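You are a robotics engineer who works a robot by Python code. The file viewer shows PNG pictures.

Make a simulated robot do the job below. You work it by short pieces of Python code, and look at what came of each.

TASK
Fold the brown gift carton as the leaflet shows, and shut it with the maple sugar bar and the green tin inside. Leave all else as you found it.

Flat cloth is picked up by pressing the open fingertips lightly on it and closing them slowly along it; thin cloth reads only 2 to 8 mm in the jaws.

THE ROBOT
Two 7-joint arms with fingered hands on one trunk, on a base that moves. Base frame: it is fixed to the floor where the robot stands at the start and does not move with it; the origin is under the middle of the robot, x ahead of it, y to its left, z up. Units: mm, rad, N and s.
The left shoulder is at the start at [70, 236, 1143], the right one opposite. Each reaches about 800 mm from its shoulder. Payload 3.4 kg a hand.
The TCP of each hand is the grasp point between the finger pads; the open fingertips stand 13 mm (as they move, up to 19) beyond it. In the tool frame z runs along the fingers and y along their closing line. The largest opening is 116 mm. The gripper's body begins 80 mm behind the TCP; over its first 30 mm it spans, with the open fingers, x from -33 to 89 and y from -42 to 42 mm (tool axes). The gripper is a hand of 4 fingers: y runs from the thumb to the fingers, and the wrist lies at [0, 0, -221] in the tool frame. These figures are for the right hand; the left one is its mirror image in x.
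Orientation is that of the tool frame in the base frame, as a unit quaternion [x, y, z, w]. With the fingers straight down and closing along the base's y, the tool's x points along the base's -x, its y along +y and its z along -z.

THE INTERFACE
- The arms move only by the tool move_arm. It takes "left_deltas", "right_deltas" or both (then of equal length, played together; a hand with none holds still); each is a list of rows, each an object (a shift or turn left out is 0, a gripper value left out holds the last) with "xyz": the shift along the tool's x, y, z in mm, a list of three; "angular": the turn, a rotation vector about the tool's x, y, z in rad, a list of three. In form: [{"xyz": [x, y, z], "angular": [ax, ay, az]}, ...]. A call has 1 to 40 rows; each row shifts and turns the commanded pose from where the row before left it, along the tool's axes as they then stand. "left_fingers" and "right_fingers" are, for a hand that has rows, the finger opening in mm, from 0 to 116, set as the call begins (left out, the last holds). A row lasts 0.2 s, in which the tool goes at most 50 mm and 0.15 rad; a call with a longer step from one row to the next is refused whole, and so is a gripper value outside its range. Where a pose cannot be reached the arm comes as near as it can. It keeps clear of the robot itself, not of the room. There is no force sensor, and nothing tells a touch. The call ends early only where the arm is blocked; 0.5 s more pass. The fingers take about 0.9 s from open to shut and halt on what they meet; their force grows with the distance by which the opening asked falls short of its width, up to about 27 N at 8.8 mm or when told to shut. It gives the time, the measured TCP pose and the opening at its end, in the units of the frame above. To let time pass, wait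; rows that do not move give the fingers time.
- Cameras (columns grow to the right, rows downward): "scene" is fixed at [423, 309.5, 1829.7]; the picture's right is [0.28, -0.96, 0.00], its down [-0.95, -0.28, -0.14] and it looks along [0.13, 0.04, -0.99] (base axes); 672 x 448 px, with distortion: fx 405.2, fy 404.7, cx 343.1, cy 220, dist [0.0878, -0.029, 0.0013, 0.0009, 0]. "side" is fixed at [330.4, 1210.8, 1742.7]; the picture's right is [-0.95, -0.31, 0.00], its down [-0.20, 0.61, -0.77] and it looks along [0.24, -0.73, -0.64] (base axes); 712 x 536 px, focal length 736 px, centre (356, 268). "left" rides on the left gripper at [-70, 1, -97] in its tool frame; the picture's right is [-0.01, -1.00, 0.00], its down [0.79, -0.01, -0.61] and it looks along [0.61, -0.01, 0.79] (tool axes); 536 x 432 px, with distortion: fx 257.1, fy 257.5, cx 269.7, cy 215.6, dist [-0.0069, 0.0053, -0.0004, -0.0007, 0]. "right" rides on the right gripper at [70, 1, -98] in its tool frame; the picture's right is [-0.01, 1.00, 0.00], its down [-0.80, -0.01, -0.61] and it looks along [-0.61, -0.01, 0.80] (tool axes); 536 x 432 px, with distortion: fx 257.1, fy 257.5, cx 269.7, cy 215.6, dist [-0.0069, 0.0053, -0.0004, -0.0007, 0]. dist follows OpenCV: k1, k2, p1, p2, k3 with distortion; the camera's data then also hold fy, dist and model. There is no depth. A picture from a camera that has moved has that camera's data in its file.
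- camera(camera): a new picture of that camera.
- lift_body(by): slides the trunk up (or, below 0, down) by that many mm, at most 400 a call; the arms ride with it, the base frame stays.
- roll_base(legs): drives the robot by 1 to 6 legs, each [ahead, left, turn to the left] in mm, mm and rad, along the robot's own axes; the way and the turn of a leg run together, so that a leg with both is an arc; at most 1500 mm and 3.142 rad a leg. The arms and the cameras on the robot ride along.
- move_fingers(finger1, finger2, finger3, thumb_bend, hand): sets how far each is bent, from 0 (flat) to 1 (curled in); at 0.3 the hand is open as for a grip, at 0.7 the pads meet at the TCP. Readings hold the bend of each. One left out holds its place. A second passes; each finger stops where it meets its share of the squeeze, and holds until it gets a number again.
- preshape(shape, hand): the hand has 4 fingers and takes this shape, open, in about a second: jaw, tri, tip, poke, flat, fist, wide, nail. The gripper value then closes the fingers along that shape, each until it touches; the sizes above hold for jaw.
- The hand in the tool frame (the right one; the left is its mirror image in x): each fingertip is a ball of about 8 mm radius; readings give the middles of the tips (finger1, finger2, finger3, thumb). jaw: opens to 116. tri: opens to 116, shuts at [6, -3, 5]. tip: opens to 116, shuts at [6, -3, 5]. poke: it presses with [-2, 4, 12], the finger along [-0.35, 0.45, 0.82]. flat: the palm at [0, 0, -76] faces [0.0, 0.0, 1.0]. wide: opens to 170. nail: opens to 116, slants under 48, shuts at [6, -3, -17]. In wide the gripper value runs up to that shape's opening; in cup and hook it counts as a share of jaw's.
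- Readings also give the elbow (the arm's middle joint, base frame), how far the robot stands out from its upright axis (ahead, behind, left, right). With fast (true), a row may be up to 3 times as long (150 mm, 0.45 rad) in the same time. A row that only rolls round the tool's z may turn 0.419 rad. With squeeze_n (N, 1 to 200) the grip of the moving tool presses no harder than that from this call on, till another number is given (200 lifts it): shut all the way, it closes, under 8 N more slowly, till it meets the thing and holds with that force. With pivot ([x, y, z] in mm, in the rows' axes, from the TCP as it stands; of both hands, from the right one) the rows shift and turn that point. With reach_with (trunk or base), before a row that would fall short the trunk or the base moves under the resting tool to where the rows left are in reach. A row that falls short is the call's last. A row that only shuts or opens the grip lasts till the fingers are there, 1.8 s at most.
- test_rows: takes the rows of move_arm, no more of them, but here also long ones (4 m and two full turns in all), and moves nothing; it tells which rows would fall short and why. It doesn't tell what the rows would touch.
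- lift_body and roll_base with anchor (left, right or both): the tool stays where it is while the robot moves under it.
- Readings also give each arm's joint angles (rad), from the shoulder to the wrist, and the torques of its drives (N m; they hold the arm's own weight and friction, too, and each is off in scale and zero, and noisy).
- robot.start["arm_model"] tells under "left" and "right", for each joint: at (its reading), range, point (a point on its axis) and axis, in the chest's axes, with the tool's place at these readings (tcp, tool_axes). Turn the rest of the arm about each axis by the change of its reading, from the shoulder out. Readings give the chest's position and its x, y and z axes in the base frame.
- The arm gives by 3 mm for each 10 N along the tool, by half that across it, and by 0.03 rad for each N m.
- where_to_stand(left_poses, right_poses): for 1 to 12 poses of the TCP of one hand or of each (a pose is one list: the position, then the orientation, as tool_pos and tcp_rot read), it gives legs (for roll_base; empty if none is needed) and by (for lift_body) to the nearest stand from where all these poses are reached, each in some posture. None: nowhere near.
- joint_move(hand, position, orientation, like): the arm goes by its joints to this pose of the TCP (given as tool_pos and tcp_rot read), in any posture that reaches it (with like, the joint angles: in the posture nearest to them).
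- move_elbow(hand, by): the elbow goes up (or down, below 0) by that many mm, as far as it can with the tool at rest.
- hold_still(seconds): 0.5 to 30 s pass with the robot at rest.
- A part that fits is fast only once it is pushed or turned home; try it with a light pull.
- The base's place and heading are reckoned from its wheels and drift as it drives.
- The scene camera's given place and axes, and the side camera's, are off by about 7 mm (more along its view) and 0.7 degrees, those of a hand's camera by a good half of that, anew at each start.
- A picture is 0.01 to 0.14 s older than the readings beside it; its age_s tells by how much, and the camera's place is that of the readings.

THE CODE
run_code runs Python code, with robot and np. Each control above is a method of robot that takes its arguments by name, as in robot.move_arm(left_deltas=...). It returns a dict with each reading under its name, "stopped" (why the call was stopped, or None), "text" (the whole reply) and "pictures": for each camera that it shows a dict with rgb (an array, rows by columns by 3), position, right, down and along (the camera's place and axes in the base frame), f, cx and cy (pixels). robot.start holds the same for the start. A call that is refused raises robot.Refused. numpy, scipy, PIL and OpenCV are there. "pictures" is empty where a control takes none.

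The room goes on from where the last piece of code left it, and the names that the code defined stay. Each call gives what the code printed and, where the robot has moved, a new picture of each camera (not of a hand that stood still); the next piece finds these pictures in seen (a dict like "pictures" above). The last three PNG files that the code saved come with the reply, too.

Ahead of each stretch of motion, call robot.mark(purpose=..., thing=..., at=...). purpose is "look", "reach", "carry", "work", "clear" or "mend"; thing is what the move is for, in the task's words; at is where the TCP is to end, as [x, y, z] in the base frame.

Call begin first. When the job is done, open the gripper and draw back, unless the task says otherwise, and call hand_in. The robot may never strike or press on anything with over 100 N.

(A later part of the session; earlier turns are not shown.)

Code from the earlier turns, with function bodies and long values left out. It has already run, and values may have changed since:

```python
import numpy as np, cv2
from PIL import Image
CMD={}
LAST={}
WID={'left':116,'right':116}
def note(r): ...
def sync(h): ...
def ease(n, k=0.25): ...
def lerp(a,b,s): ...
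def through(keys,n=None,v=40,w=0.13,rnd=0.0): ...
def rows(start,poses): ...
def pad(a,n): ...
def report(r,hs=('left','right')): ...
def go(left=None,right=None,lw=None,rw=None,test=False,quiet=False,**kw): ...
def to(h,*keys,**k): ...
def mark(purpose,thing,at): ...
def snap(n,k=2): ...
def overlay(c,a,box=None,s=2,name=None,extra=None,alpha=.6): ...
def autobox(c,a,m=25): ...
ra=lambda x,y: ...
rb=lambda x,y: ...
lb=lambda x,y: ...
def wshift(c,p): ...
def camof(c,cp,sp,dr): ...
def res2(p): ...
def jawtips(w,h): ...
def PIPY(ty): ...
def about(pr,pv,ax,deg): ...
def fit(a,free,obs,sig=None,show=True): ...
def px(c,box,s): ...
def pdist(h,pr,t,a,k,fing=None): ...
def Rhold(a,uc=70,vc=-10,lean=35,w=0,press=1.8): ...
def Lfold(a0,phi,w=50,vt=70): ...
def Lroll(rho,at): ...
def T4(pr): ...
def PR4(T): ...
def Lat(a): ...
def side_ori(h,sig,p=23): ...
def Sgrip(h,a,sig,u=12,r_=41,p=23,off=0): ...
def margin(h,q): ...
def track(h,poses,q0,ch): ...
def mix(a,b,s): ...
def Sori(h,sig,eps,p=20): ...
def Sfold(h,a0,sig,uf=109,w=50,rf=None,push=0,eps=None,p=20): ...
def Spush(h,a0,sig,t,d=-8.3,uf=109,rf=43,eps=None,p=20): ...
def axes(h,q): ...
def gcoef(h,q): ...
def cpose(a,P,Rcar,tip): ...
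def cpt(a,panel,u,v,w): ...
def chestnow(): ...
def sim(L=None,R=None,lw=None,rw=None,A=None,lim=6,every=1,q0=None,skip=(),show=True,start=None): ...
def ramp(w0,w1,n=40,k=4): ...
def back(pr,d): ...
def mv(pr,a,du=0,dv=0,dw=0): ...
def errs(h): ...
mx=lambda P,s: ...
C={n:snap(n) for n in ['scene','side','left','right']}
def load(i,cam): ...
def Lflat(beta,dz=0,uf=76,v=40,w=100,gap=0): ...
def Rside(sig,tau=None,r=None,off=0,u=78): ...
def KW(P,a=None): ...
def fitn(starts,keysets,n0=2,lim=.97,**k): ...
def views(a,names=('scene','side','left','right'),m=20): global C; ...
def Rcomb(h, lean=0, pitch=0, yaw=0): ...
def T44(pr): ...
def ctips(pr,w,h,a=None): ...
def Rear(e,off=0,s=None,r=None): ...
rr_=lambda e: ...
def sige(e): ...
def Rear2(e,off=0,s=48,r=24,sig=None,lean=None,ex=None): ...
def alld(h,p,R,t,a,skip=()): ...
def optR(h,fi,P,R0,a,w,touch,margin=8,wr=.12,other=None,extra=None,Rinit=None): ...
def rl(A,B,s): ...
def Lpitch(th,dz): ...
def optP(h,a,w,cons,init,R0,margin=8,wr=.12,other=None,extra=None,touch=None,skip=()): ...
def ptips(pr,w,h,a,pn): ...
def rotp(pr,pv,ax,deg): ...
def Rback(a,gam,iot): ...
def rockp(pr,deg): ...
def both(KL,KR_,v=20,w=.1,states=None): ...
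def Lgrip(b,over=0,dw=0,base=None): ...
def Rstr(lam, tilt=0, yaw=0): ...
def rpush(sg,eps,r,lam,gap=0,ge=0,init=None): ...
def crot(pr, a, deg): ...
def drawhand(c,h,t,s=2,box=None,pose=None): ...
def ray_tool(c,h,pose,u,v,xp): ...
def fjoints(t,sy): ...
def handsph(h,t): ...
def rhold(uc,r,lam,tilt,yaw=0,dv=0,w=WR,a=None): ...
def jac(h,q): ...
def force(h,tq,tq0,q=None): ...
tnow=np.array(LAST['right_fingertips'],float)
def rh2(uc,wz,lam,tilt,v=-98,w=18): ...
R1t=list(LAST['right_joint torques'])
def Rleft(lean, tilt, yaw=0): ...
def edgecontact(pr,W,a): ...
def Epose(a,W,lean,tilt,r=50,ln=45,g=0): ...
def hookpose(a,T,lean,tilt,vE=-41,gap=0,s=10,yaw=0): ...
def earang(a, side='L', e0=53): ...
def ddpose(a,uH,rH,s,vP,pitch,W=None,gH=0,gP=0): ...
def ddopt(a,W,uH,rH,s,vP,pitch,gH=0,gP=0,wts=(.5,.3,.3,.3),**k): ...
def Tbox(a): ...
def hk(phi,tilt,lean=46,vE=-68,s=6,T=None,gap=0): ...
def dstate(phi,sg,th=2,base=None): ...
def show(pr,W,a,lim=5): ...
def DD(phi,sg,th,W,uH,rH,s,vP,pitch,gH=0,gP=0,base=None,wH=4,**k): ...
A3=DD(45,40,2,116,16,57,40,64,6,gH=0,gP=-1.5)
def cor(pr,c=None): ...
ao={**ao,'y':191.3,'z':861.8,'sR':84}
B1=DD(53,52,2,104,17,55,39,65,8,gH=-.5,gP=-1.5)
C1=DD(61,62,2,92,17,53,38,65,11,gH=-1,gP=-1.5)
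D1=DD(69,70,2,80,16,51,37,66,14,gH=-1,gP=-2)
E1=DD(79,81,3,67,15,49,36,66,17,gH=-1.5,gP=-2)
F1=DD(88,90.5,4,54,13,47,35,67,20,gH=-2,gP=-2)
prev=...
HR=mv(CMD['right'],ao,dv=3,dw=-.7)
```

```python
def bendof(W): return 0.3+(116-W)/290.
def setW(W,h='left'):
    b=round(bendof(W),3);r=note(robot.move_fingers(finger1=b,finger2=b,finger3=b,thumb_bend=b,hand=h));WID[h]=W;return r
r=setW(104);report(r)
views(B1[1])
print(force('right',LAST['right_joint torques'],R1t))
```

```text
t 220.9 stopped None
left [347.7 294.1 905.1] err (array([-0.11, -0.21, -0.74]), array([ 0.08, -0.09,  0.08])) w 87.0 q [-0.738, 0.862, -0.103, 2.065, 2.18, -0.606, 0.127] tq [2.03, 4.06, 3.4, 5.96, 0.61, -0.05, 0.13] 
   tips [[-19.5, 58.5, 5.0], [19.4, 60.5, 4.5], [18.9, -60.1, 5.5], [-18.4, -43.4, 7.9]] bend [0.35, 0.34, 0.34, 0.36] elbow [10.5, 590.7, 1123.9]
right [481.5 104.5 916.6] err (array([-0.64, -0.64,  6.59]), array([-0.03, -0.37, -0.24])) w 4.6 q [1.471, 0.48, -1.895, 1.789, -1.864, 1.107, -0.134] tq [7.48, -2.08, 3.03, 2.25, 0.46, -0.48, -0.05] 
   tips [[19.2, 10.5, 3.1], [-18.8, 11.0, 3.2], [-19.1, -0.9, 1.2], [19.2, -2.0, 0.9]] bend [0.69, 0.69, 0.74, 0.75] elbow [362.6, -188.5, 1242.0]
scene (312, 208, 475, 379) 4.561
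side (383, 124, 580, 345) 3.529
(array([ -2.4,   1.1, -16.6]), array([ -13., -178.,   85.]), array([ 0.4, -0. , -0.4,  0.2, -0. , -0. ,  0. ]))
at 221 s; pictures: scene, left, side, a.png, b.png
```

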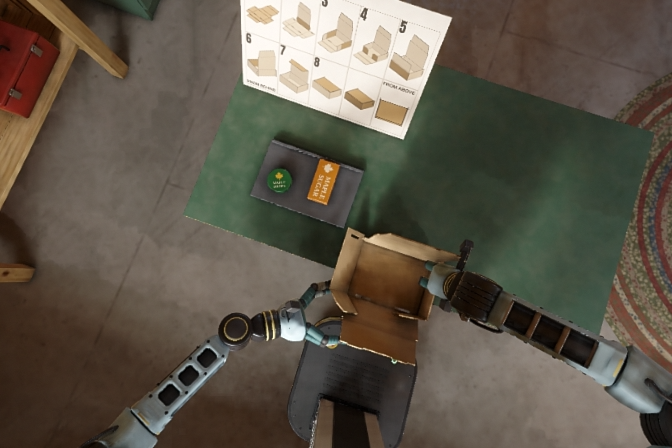

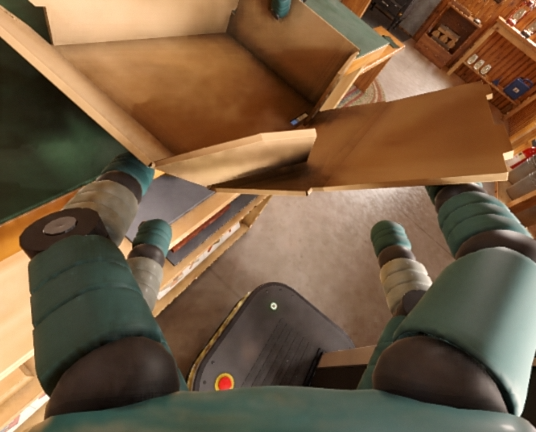

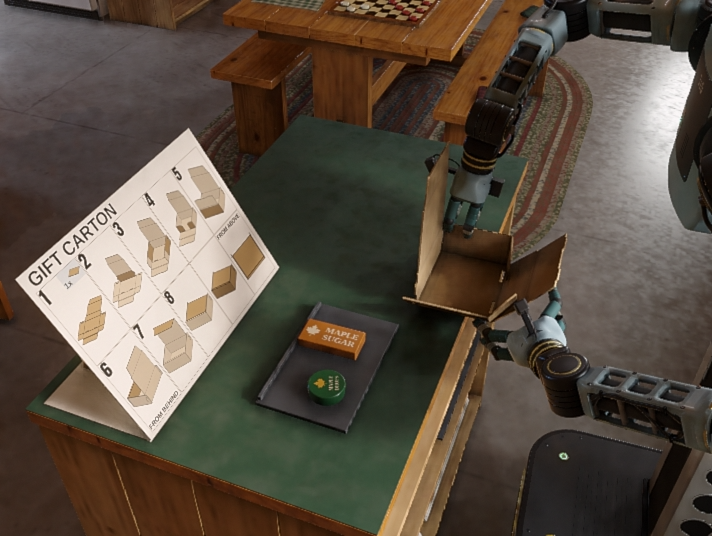

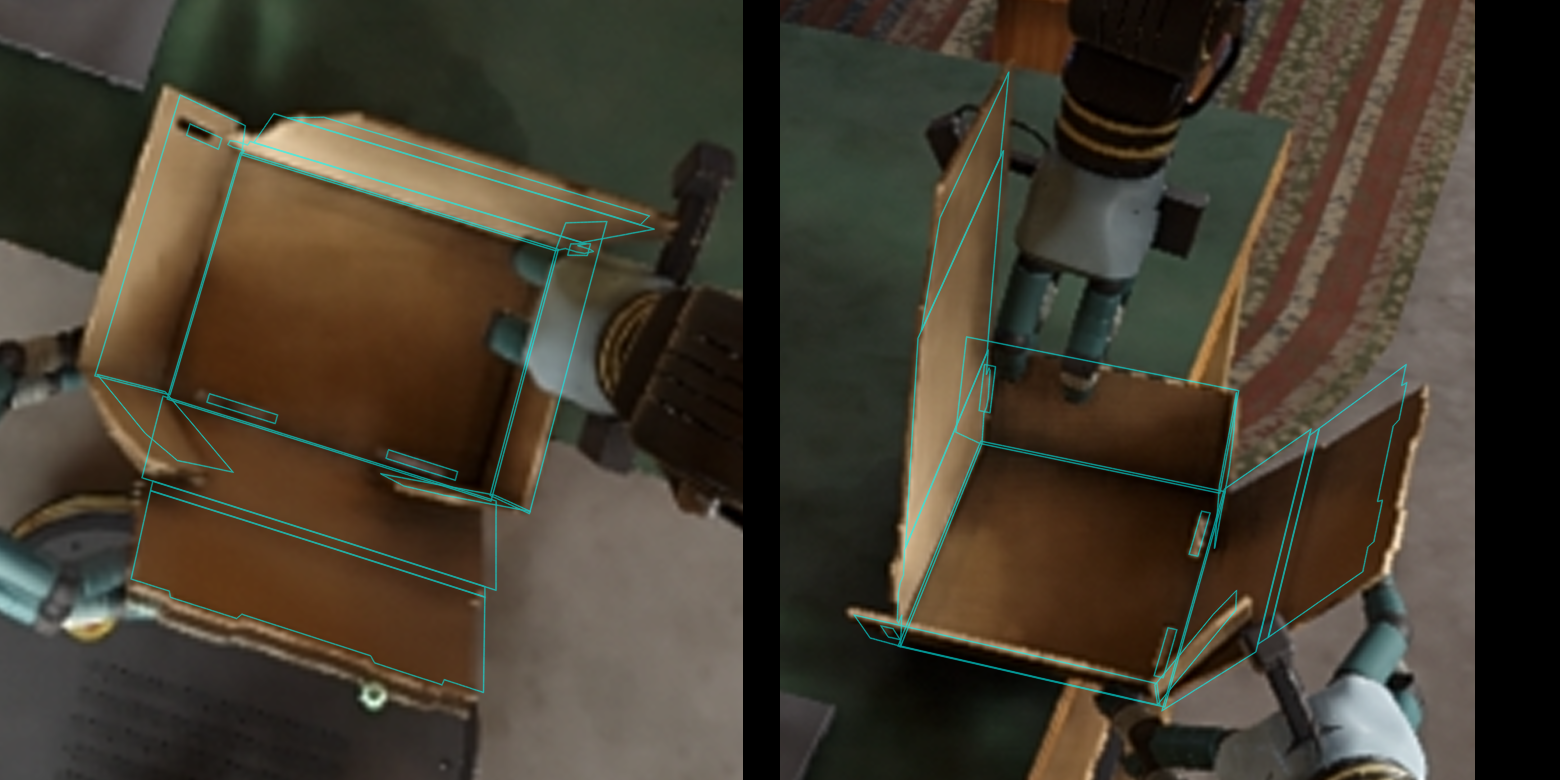

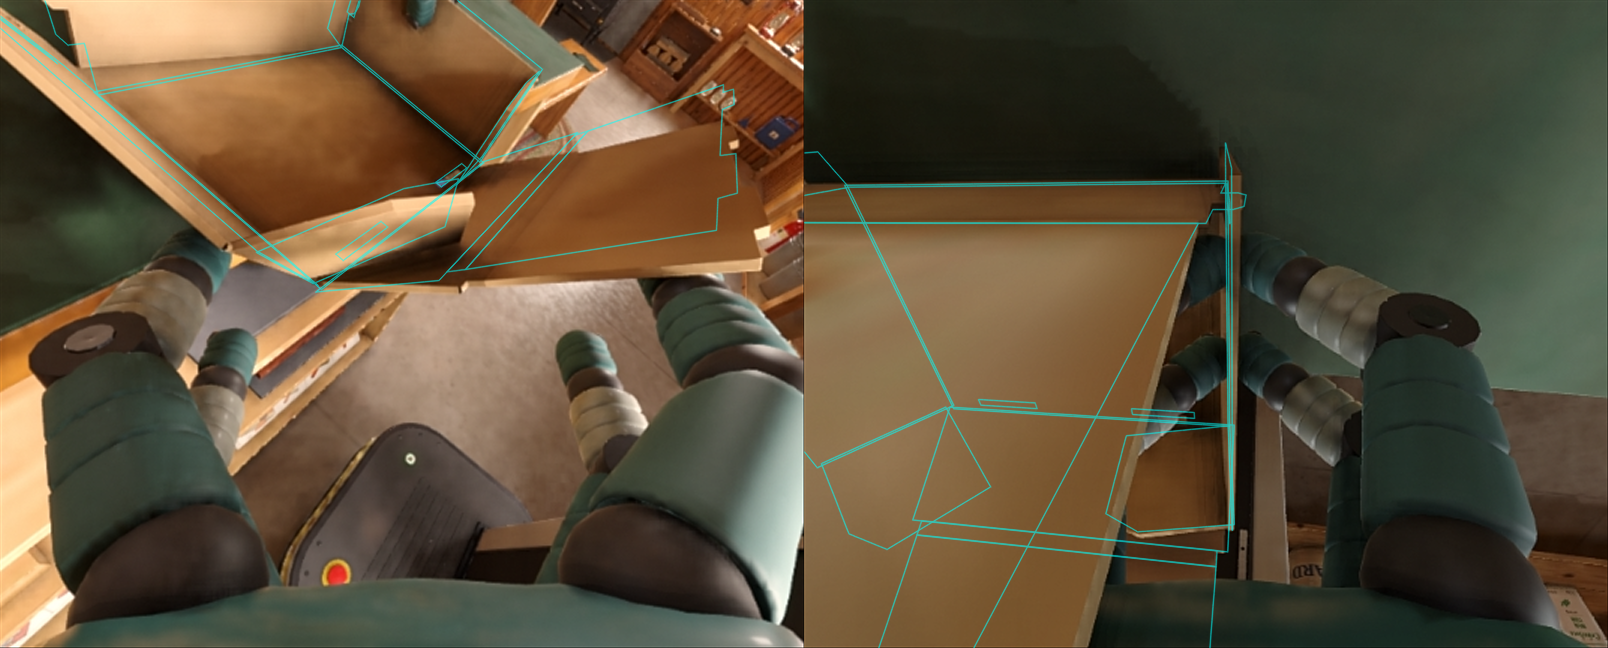

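```python
r=note(robot.hold_still(seconds=1));report(r)
views(B1[1])
Image.fromarray(drawhand(C['left'],'left',np.array(LAST['left_fingertips']),2.5)).save('c.png')
```

```text
t 222.5 stopped None
left [348.1 294.1 905.2] err (array([ 0.29, -0.21, -0.64]), array([ 0.08, -0.09,  0.08])) w 107.4 q [-0.738, 0.864, -0.103, 2.065, 2.18, -0.604, 0.129] tq [1.39, 3.75, 3.12, 5.91, 0.62, -0.36, 0.07] 
   tips [[-19.7, 59.7, 5.3], [19.4, 60.5, 4.5], [18.9, -60.1, 5.5], [-18.0, -62.4, 1.8]] bend [0.34, 0.34, 0.34, 0.38] elbow [10.5, 590.7, 1123.9]
right [481.3 104.4 916.5] err (array([-0.84, -0.74,  6.49]), array([-0.03, -0.37, -0.24])) w 4.6 q [1.471, 0.482, -1.895, 1.791, -1.864, 1.105, -0.133] tq [8.09, -1.75, 3.25, 2.11, 0.34, -0.54, -0.08] 
   tips [[19.2, 10.5, 3.1], [-18.8, 11.0, 3.2], [-19.1, -0.9, 1.2], [19.2, -2.0, 0.9]] bend [0.69, 0.69, 0.74, 0.75] elbow [362.4, -190.1, 1240.0]
scene (312, 208, 475, 379) 4.561
side (383, 124, 580, 345) 3.529
at 225 s; pictures: scene, left, side, a.png, b.png, c.png
```

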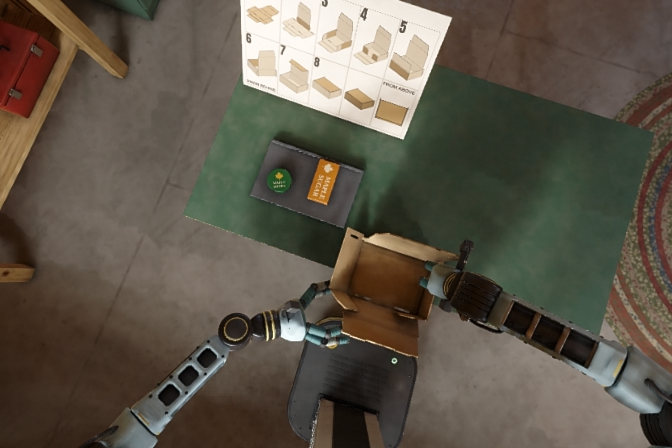

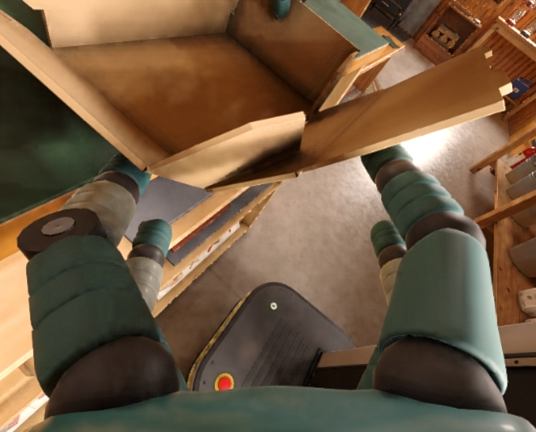

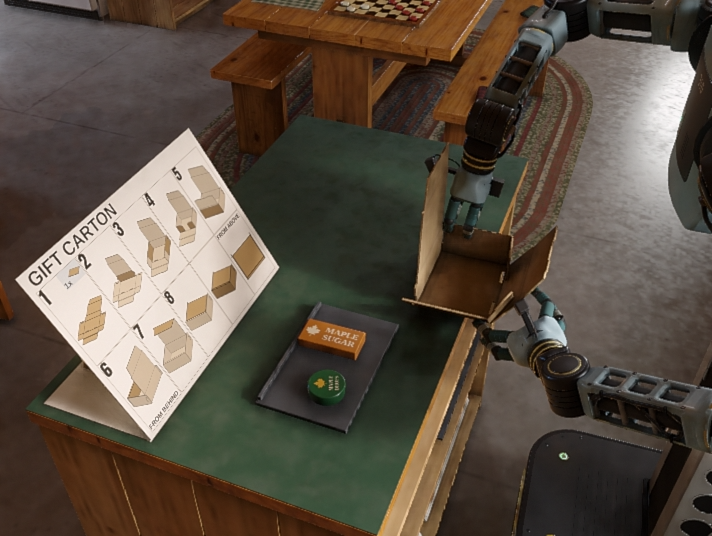

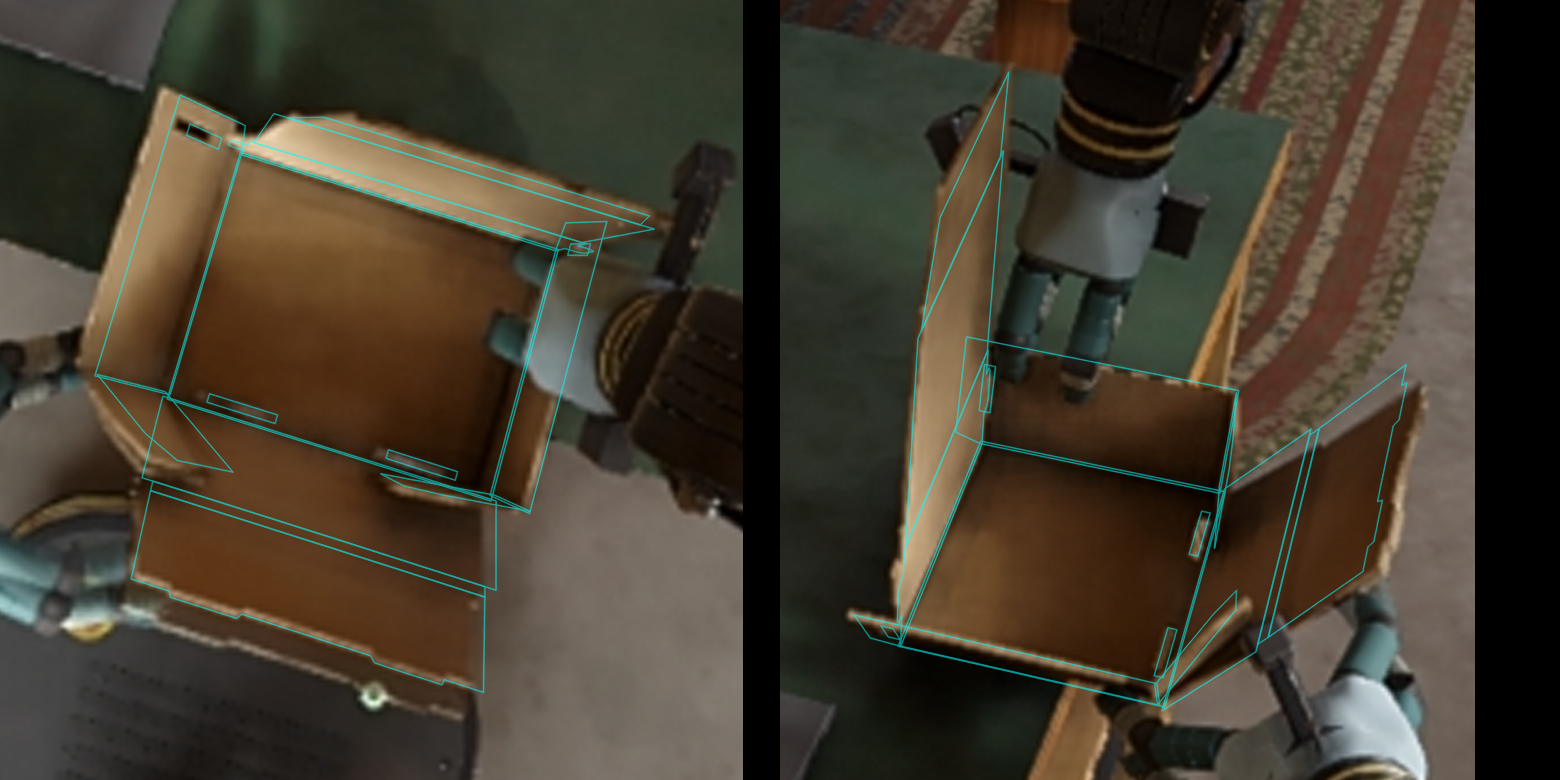

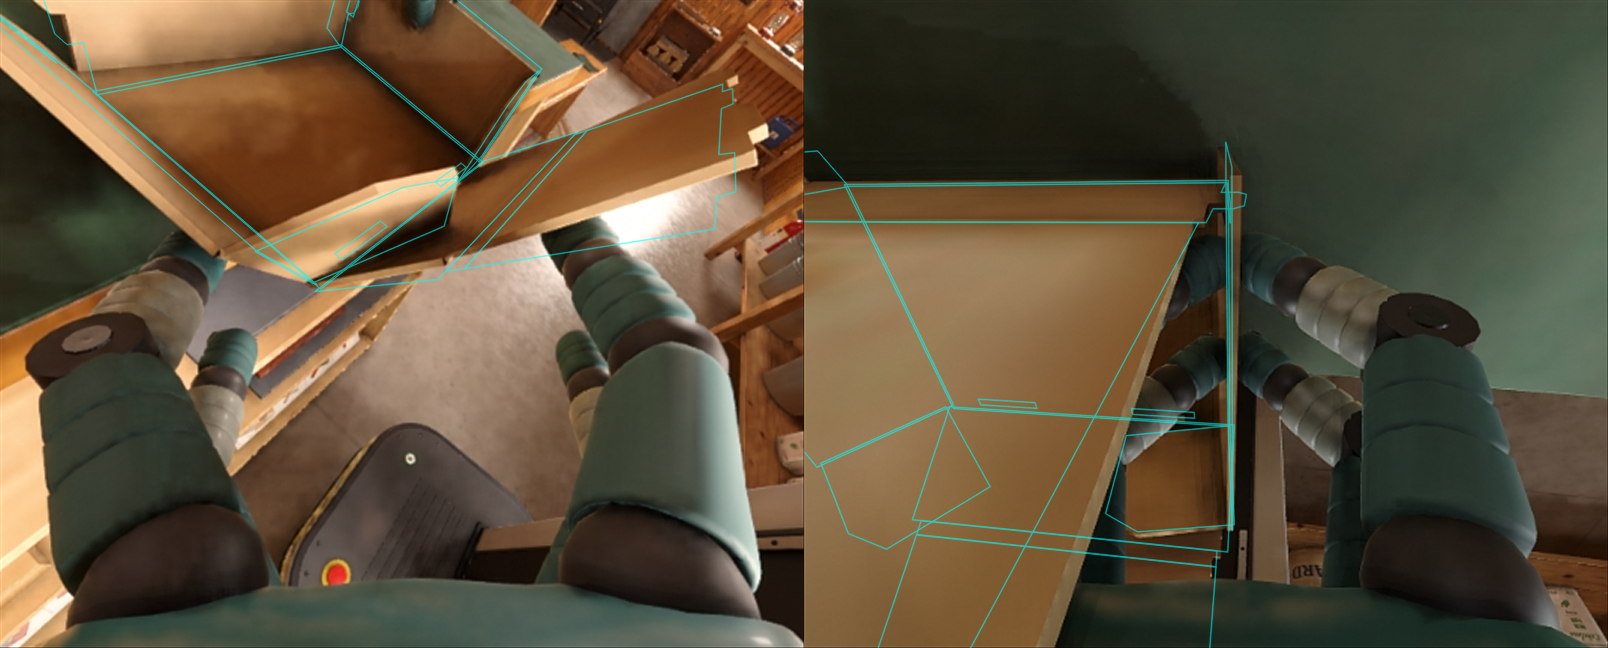

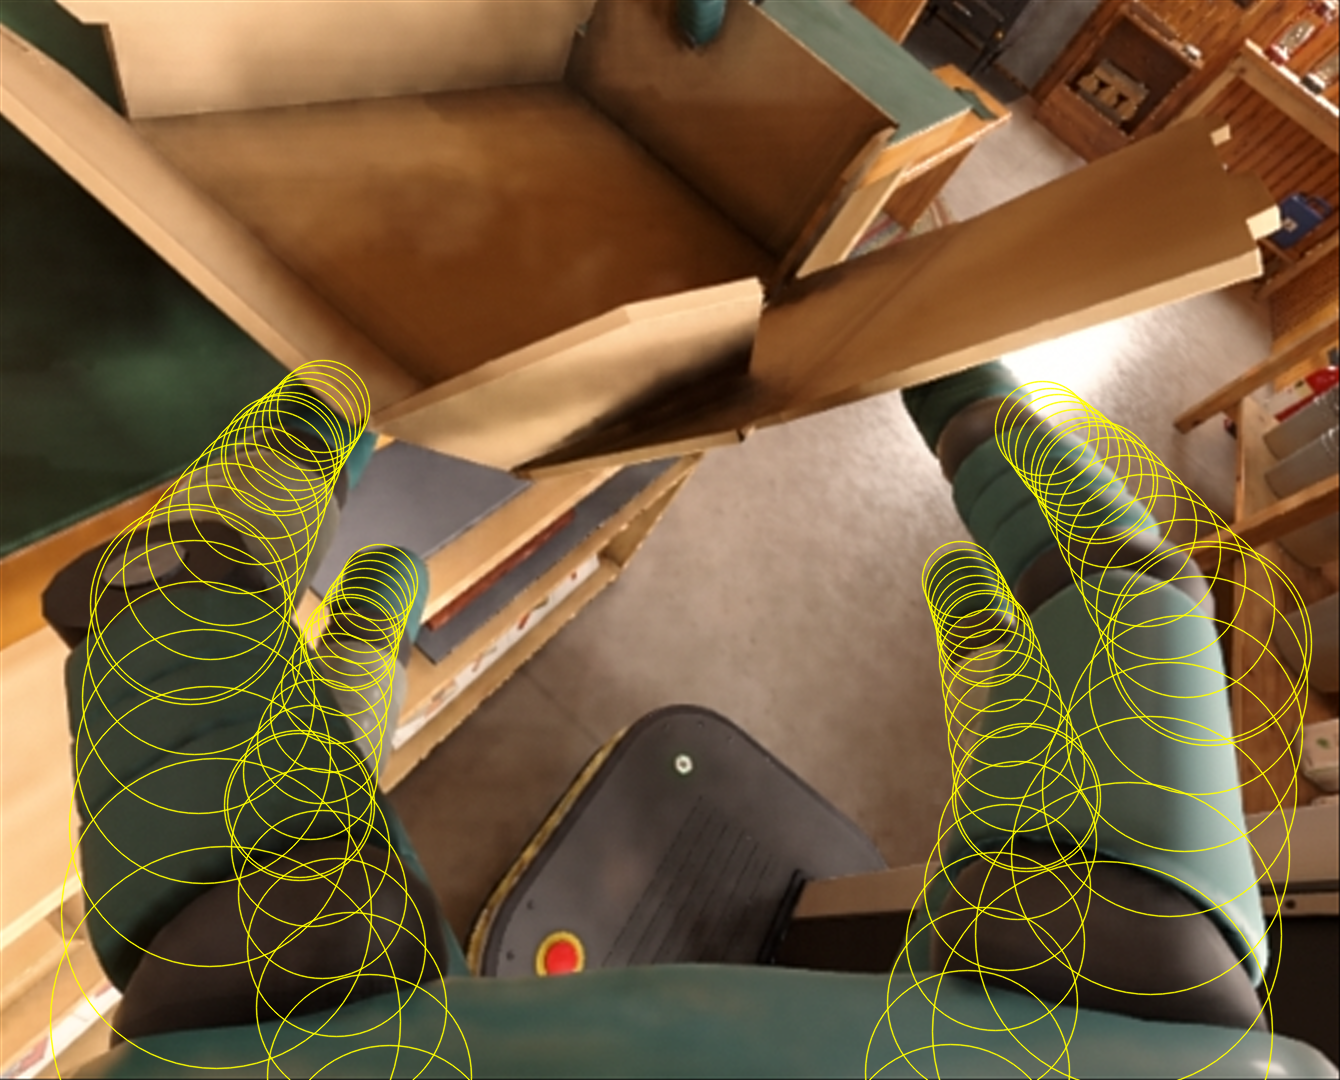

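```python
go(left=[CMD['left']]*2,lw=112)
r=note(robot.hold_still(seconds=0.7));report(r)
views(B1[1])
Image.fromarray(drawhand(C['left'],'left',np.array(LAST['left_fingertips']),2.5)).save('c.png')
```

```text
t 225.8 stopped None
left [347.9 294.  905.1] err (array([ 0.09, -0.31, -0.74]), array([ 0.08, -0.09,  0.08])) w 112.1 q [-0.737, 0.864, -0.103, 2.063, 2.18, -0.606, 0.129] tq [1.9, 4.27, 3.32, 6.26, 0.67, -0.19, 0.15] 
   tips [[-18.3, 65.4, 4.6], [19.5, 63.6, 4.7], [19.4, -62.9, 4.5], [-25.8, -47.9, 8.7]] bend [0.31, 0.32, 0.32, 0.32] elbow [10.5, 590.7, 1123.9]
right [481.1 104.4 916.3] err (array([-1.04, -0.74,  6.29]), array([ 0.2 , -0.37, -0.23])) w 4.9 q [1.471, 0.482, -1.895, 1.789, -1.864, 1.105, -0.134] tq [8.4, -1.34, 3.59, 2.14, 0.25, -0.63, -0.07] 
   tips [[19.2, 10.5, 3.1], [-19.6, 10.0, 3.3], [-18.4, -1.9, 0.8], [19.2, -2.0, 0.9]] bend [0.69, 0.69, 0.74, 0.75] elbow [362.4, -190.1, 1240.0]
t 226.4 stopped None
left [347.9 294.1 905.1] err (array([ 0.09, -0.21, -0.74]), array([ 0.16, -0.05, -0.06])) w 112.1 q [-0.737, 0.864, -0.103, 2.065, 2.18, -0.606, 0.129] tq [1.97, 3.78, 3.46, 5.89, 0.66, -0.24, 0.11] 
   tips [[-18.3, 65.4, 4.6], [19.5, 63.6, 4.7], [19.4, -62.9, 4.5], [-25.8, -47.9, 8.7]] bend [0.31, 0.32, 0.32, 0.32] elbow [10.5, 590.7, 1123.9]
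right [481.1 104.5 916.3] err (array([-1.04, -0.64,  6.29]), array([ 0.2 , -0.37, -0.23])) w 4.9 q [1.471, 0.482, -1.895, 1.789, -1.864, 1.103, -0.134] tq [8.49, -1.57, 3.59, 2.0, 0.23, -0.55, -0.06] 
   tips [[19.2, 10.5, 3.1], [-19.6, 10.0, 3.3], [-18.4, -1.9, 0.8], [19.2, -2.0, 0.9]] bend [0.69, 0.69, 0.74, 0.75] elbow [362.4, -190.1, 1240.0]
scene (312, 208, 475, 379) 4.561
side (383, 124, 580, 345) 3.529
at 226 s; pictures: scene, left, side, a.png, b.png, c.png
```

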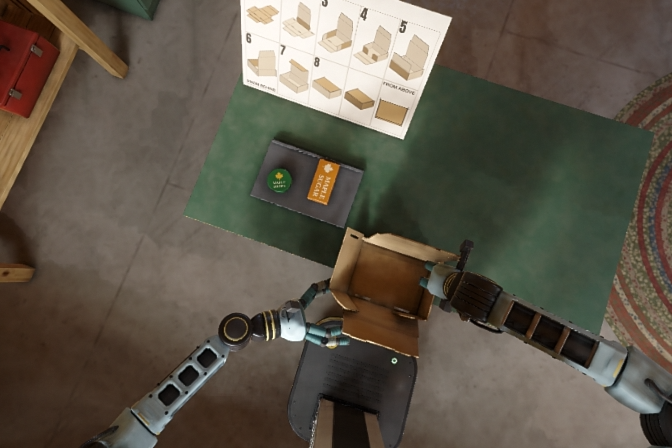

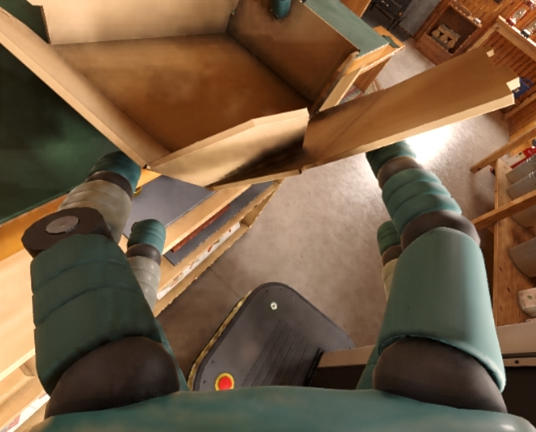

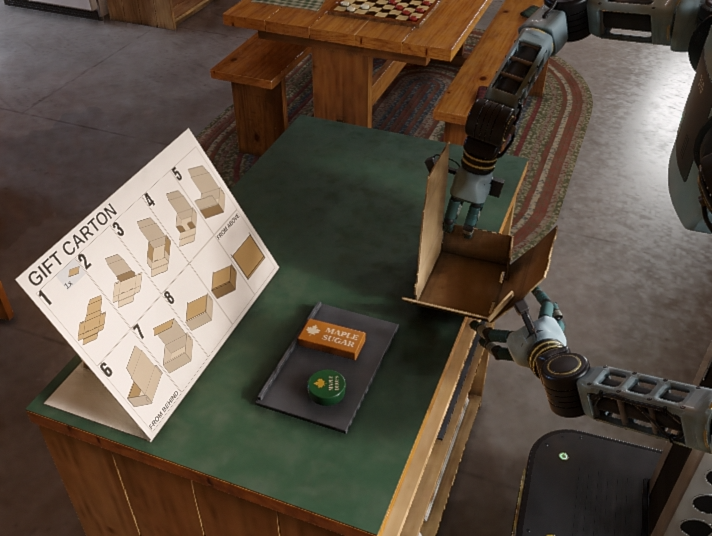

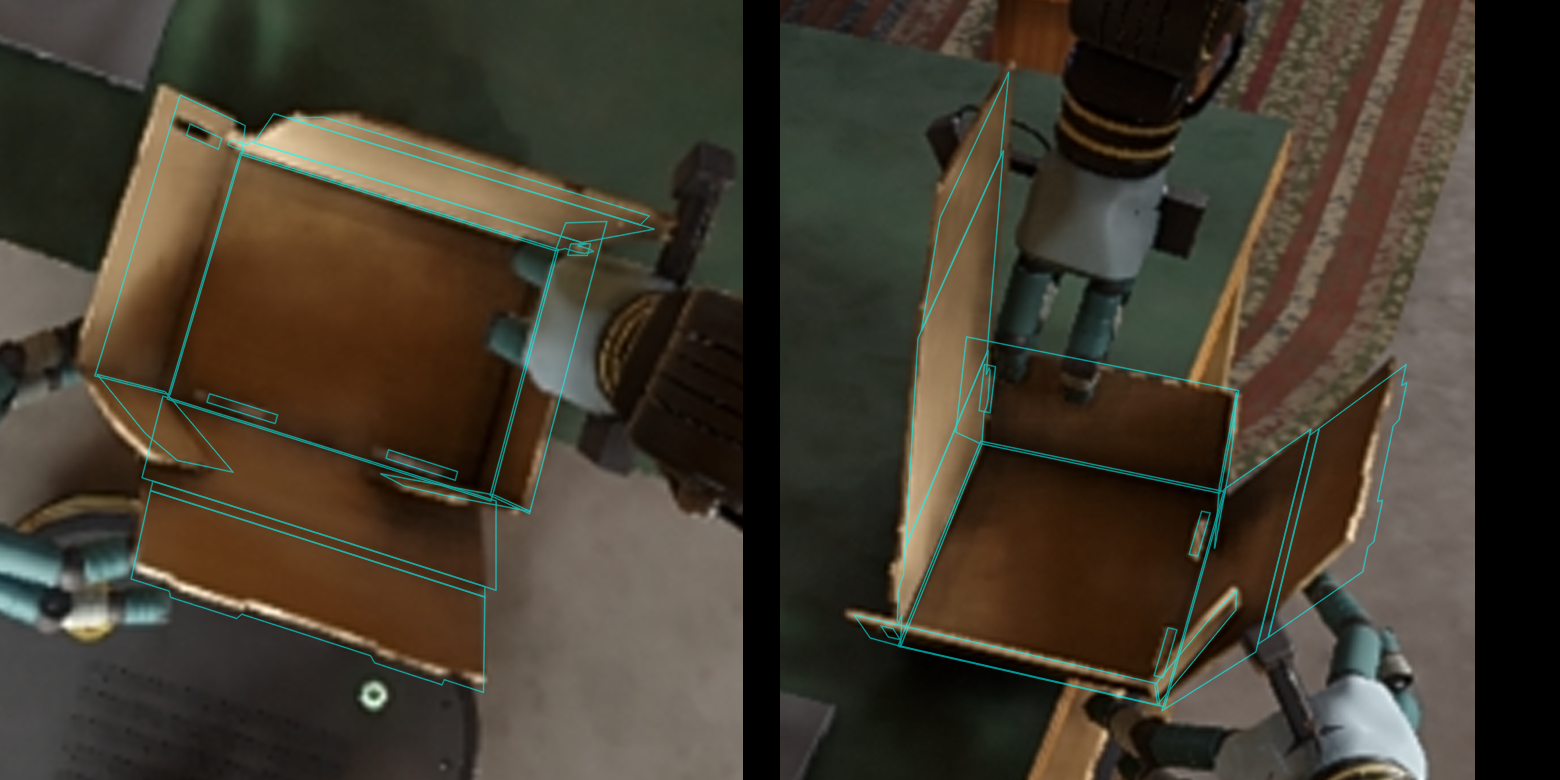

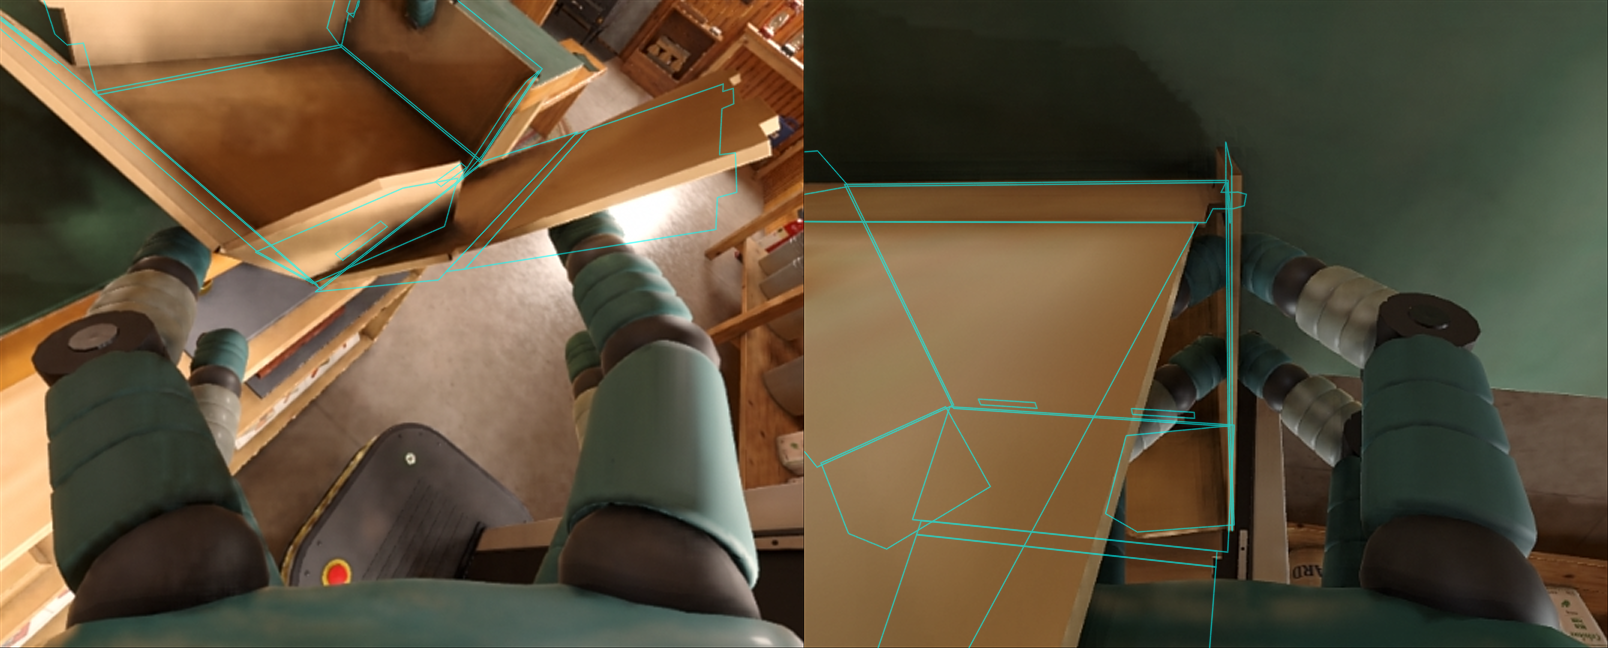

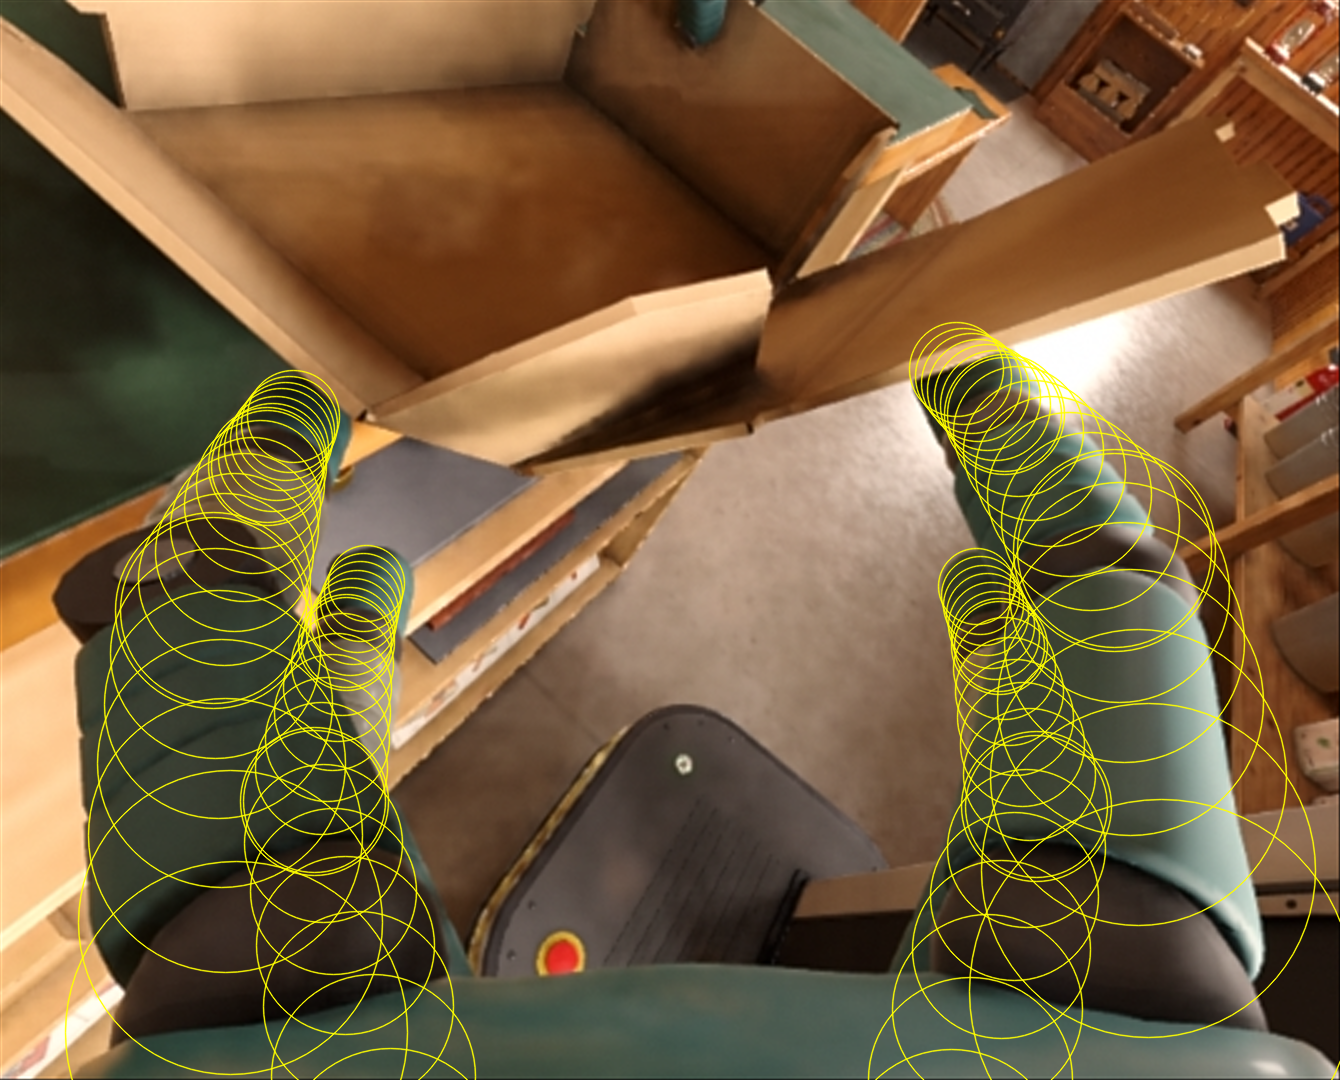

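```python
import os
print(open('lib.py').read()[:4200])
ap={**ao,'y':196,'yaw':-2,'roll':2.5,'front':55,'sL':40,'eL':60,'eR':80,'sR':84}
views(ap)
report(LAST)
```

```text
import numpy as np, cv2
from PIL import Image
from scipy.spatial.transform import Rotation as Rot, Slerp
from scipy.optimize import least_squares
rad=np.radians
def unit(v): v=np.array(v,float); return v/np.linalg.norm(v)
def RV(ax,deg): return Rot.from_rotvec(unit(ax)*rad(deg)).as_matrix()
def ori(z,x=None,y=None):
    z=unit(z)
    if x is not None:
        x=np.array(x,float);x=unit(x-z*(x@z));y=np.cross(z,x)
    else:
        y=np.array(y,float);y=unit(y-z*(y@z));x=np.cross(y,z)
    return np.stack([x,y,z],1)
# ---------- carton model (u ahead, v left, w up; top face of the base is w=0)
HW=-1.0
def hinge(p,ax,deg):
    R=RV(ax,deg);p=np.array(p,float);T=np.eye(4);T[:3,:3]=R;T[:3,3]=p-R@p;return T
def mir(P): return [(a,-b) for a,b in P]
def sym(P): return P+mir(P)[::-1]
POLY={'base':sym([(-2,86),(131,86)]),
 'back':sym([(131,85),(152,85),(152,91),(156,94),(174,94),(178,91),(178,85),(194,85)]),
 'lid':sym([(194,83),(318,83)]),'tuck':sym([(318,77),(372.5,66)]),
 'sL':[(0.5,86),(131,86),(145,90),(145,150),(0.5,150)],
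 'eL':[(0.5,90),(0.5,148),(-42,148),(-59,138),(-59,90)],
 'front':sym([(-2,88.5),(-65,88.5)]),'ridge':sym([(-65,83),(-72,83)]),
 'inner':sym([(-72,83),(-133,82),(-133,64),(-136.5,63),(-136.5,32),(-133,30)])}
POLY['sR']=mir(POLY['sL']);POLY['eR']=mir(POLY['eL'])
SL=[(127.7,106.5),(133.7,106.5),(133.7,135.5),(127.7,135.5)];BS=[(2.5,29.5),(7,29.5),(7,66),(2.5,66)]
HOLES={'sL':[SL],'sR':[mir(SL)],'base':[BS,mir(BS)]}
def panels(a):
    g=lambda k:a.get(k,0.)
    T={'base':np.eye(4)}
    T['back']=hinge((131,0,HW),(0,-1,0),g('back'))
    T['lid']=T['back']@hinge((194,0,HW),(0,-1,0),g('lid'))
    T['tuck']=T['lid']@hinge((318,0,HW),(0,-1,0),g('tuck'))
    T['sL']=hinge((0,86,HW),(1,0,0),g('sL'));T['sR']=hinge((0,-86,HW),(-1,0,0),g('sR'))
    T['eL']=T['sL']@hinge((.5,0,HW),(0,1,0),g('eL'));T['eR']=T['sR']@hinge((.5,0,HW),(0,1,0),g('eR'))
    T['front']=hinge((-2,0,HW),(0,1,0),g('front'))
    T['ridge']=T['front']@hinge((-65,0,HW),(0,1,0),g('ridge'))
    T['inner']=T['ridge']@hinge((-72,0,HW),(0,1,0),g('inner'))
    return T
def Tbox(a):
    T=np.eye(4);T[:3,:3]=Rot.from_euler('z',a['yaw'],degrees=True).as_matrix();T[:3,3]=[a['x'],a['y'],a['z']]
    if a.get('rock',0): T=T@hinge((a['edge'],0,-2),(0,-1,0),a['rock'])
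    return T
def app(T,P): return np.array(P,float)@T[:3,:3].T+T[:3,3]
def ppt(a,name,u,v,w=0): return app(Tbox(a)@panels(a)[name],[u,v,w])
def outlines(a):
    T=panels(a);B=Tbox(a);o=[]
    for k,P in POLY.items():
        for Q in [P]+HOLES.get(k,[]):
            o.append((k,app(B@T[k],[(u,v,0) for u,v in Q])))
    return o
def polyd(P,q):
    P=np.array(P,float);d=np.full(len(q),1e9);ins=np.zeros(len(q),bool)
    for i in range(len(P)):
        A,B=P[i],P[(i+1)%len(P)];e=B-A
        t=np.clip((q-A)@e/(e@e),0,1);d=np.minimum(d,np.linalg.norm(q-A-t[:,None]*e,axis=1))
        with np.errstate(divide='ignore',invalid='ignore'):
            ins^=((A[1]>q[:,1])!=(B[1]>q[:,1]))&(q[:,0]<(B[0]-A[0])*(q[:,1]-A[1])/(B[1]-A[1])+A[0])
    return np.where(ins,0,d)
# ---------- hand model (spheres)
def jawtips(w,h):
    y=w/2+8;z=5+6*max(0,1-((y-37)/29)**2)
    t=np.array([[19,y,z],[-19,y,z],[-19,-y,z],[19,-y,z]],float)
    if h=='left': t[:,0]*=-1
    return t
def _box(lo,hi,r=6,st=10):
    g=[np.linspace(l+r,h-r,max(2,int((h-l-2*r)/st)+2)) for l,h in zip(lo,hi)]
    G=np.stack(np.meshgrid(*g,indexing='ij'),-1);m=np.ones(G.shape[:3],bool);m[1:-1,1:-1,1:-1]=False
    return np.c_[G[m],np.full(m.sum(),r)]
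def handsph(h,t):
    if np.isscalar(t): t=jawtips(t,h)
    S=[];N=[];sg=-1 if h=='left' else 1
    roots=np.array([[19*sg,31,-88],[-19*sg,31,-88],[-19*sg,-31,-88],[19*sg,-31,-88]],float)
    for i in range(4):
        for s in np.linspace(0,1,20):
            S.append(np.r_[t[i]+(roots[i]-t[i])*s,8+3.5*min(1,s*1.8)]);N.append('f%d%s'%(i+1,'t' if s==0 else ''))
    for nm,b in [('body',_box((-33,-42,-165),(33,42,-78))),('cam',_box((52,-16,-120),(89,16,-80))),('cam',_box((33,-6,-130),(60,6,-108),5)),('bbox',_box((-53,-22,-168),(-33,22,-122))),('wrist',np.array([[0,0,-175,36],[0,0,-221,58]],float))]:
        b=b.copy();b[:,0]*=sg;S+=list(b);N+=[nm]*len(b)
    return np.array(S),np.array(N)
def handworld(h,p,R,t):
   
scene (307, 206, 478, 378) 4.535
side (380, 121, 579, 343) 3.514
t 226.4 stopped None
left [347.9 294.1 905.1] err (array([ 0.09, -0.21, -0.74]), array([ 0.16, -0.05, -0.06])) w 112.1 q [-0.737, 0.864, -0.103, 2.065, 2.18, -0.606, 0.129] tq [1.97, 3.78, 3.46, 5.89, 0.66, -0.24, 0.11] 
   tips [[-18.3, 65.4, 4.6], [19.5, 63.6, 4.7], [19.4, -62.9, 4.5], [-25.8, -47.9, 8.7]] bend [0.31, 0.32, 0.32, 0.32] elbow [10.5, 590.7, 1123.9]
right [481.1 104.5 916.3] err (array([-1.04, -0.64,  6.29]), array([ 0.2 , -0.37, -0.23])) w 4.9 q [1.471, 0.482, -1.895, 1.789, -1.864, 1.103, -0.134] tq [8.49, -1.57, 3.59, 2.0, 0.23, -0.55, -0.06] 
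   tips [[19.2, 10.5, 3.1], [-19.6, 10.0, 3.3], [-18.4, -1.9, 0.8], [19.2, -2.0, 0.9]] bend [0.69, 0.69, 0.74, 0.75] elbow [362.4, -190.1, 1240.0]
at 226 s; pictures: a.png, b.png
```

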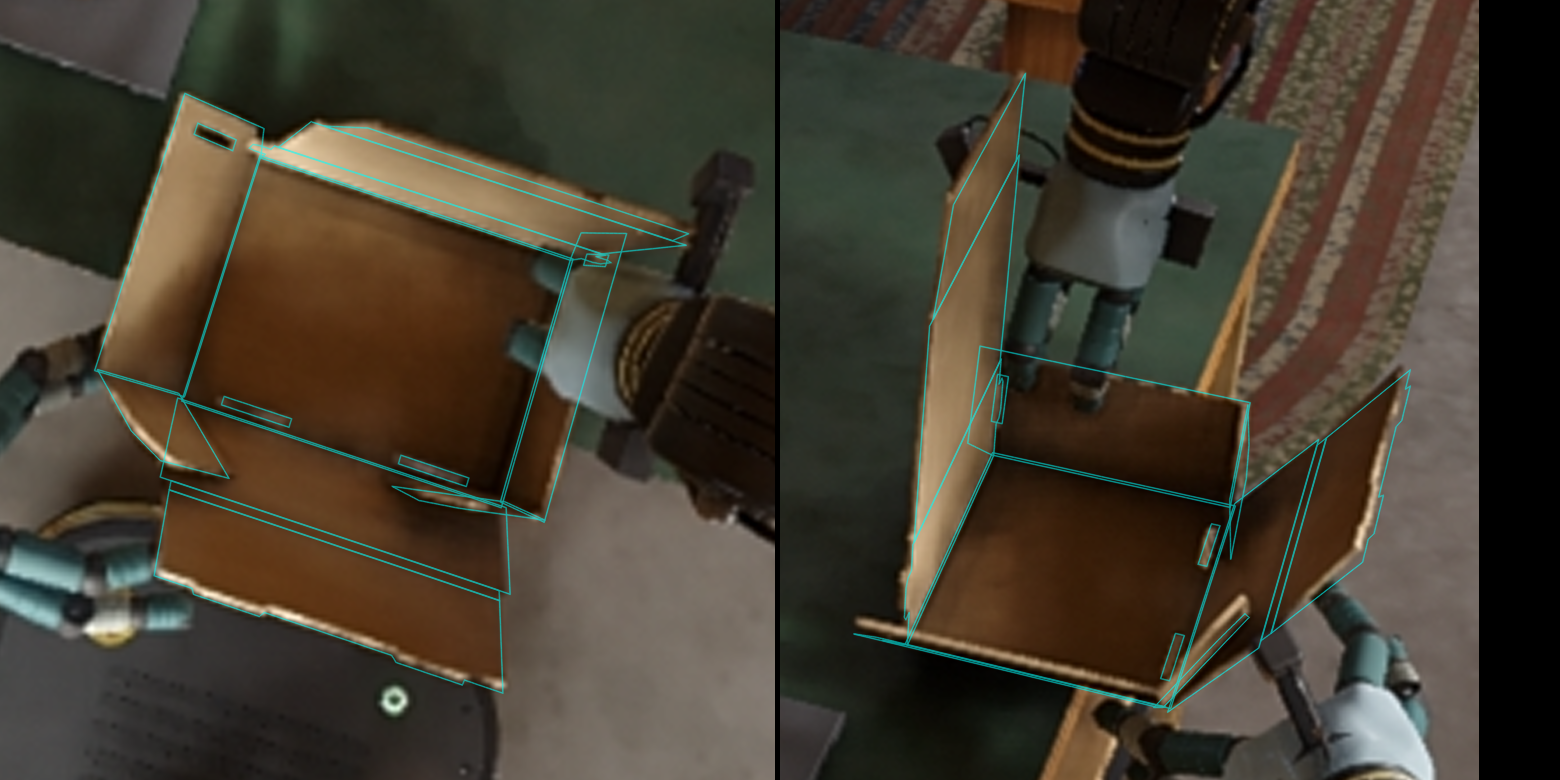

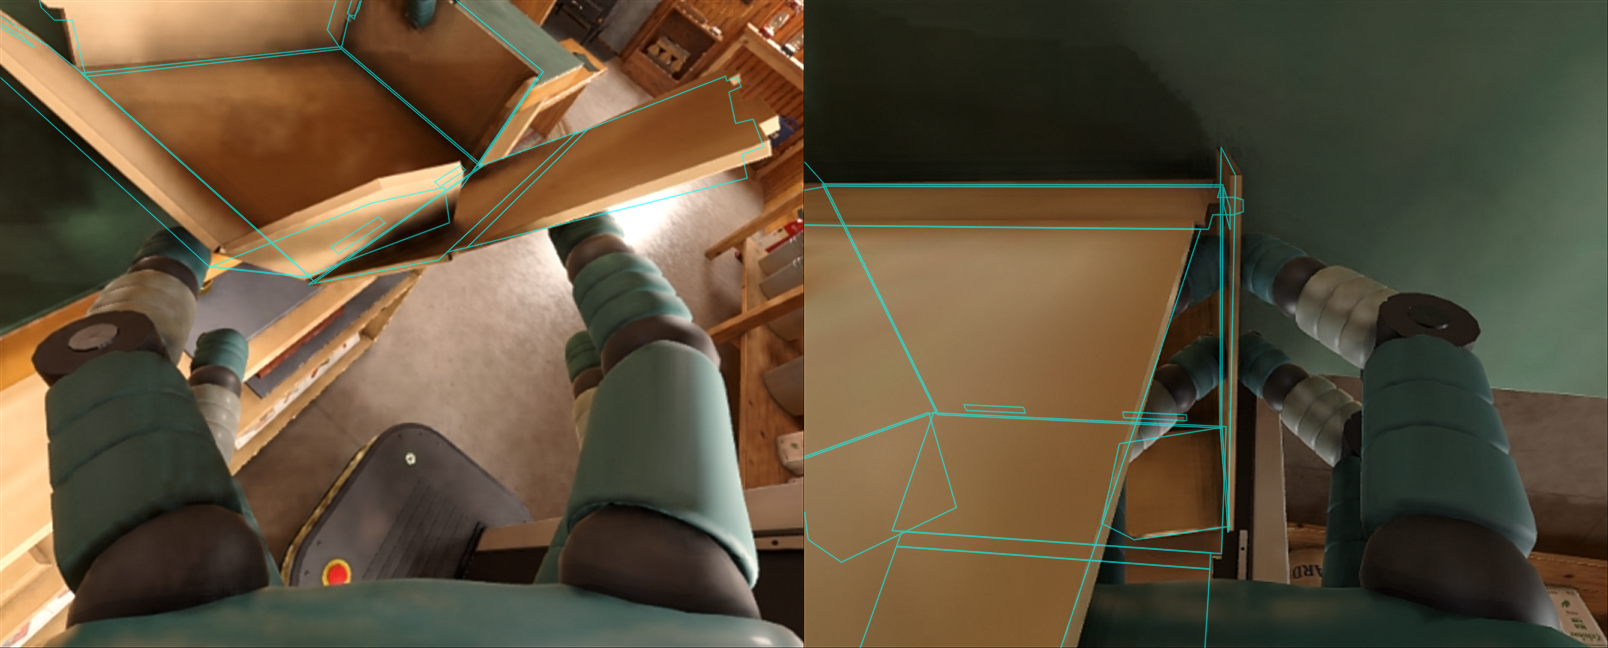

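```python
bs=(307,206,478,378); bd=(380,121,579,343)
Image.fromarray(overlay(C['scene'],None,bs,6)).save('a.png')
Image.fromarray(overlay(C['side'],None,(390,200,579,343),7)).save('b.png')
Image.fromarray(overlay(C['left'],None,(0,0,536,260),3)).save('c.png')
```

```text
at 226 s; pictures: a.png, b.png, c.png
```

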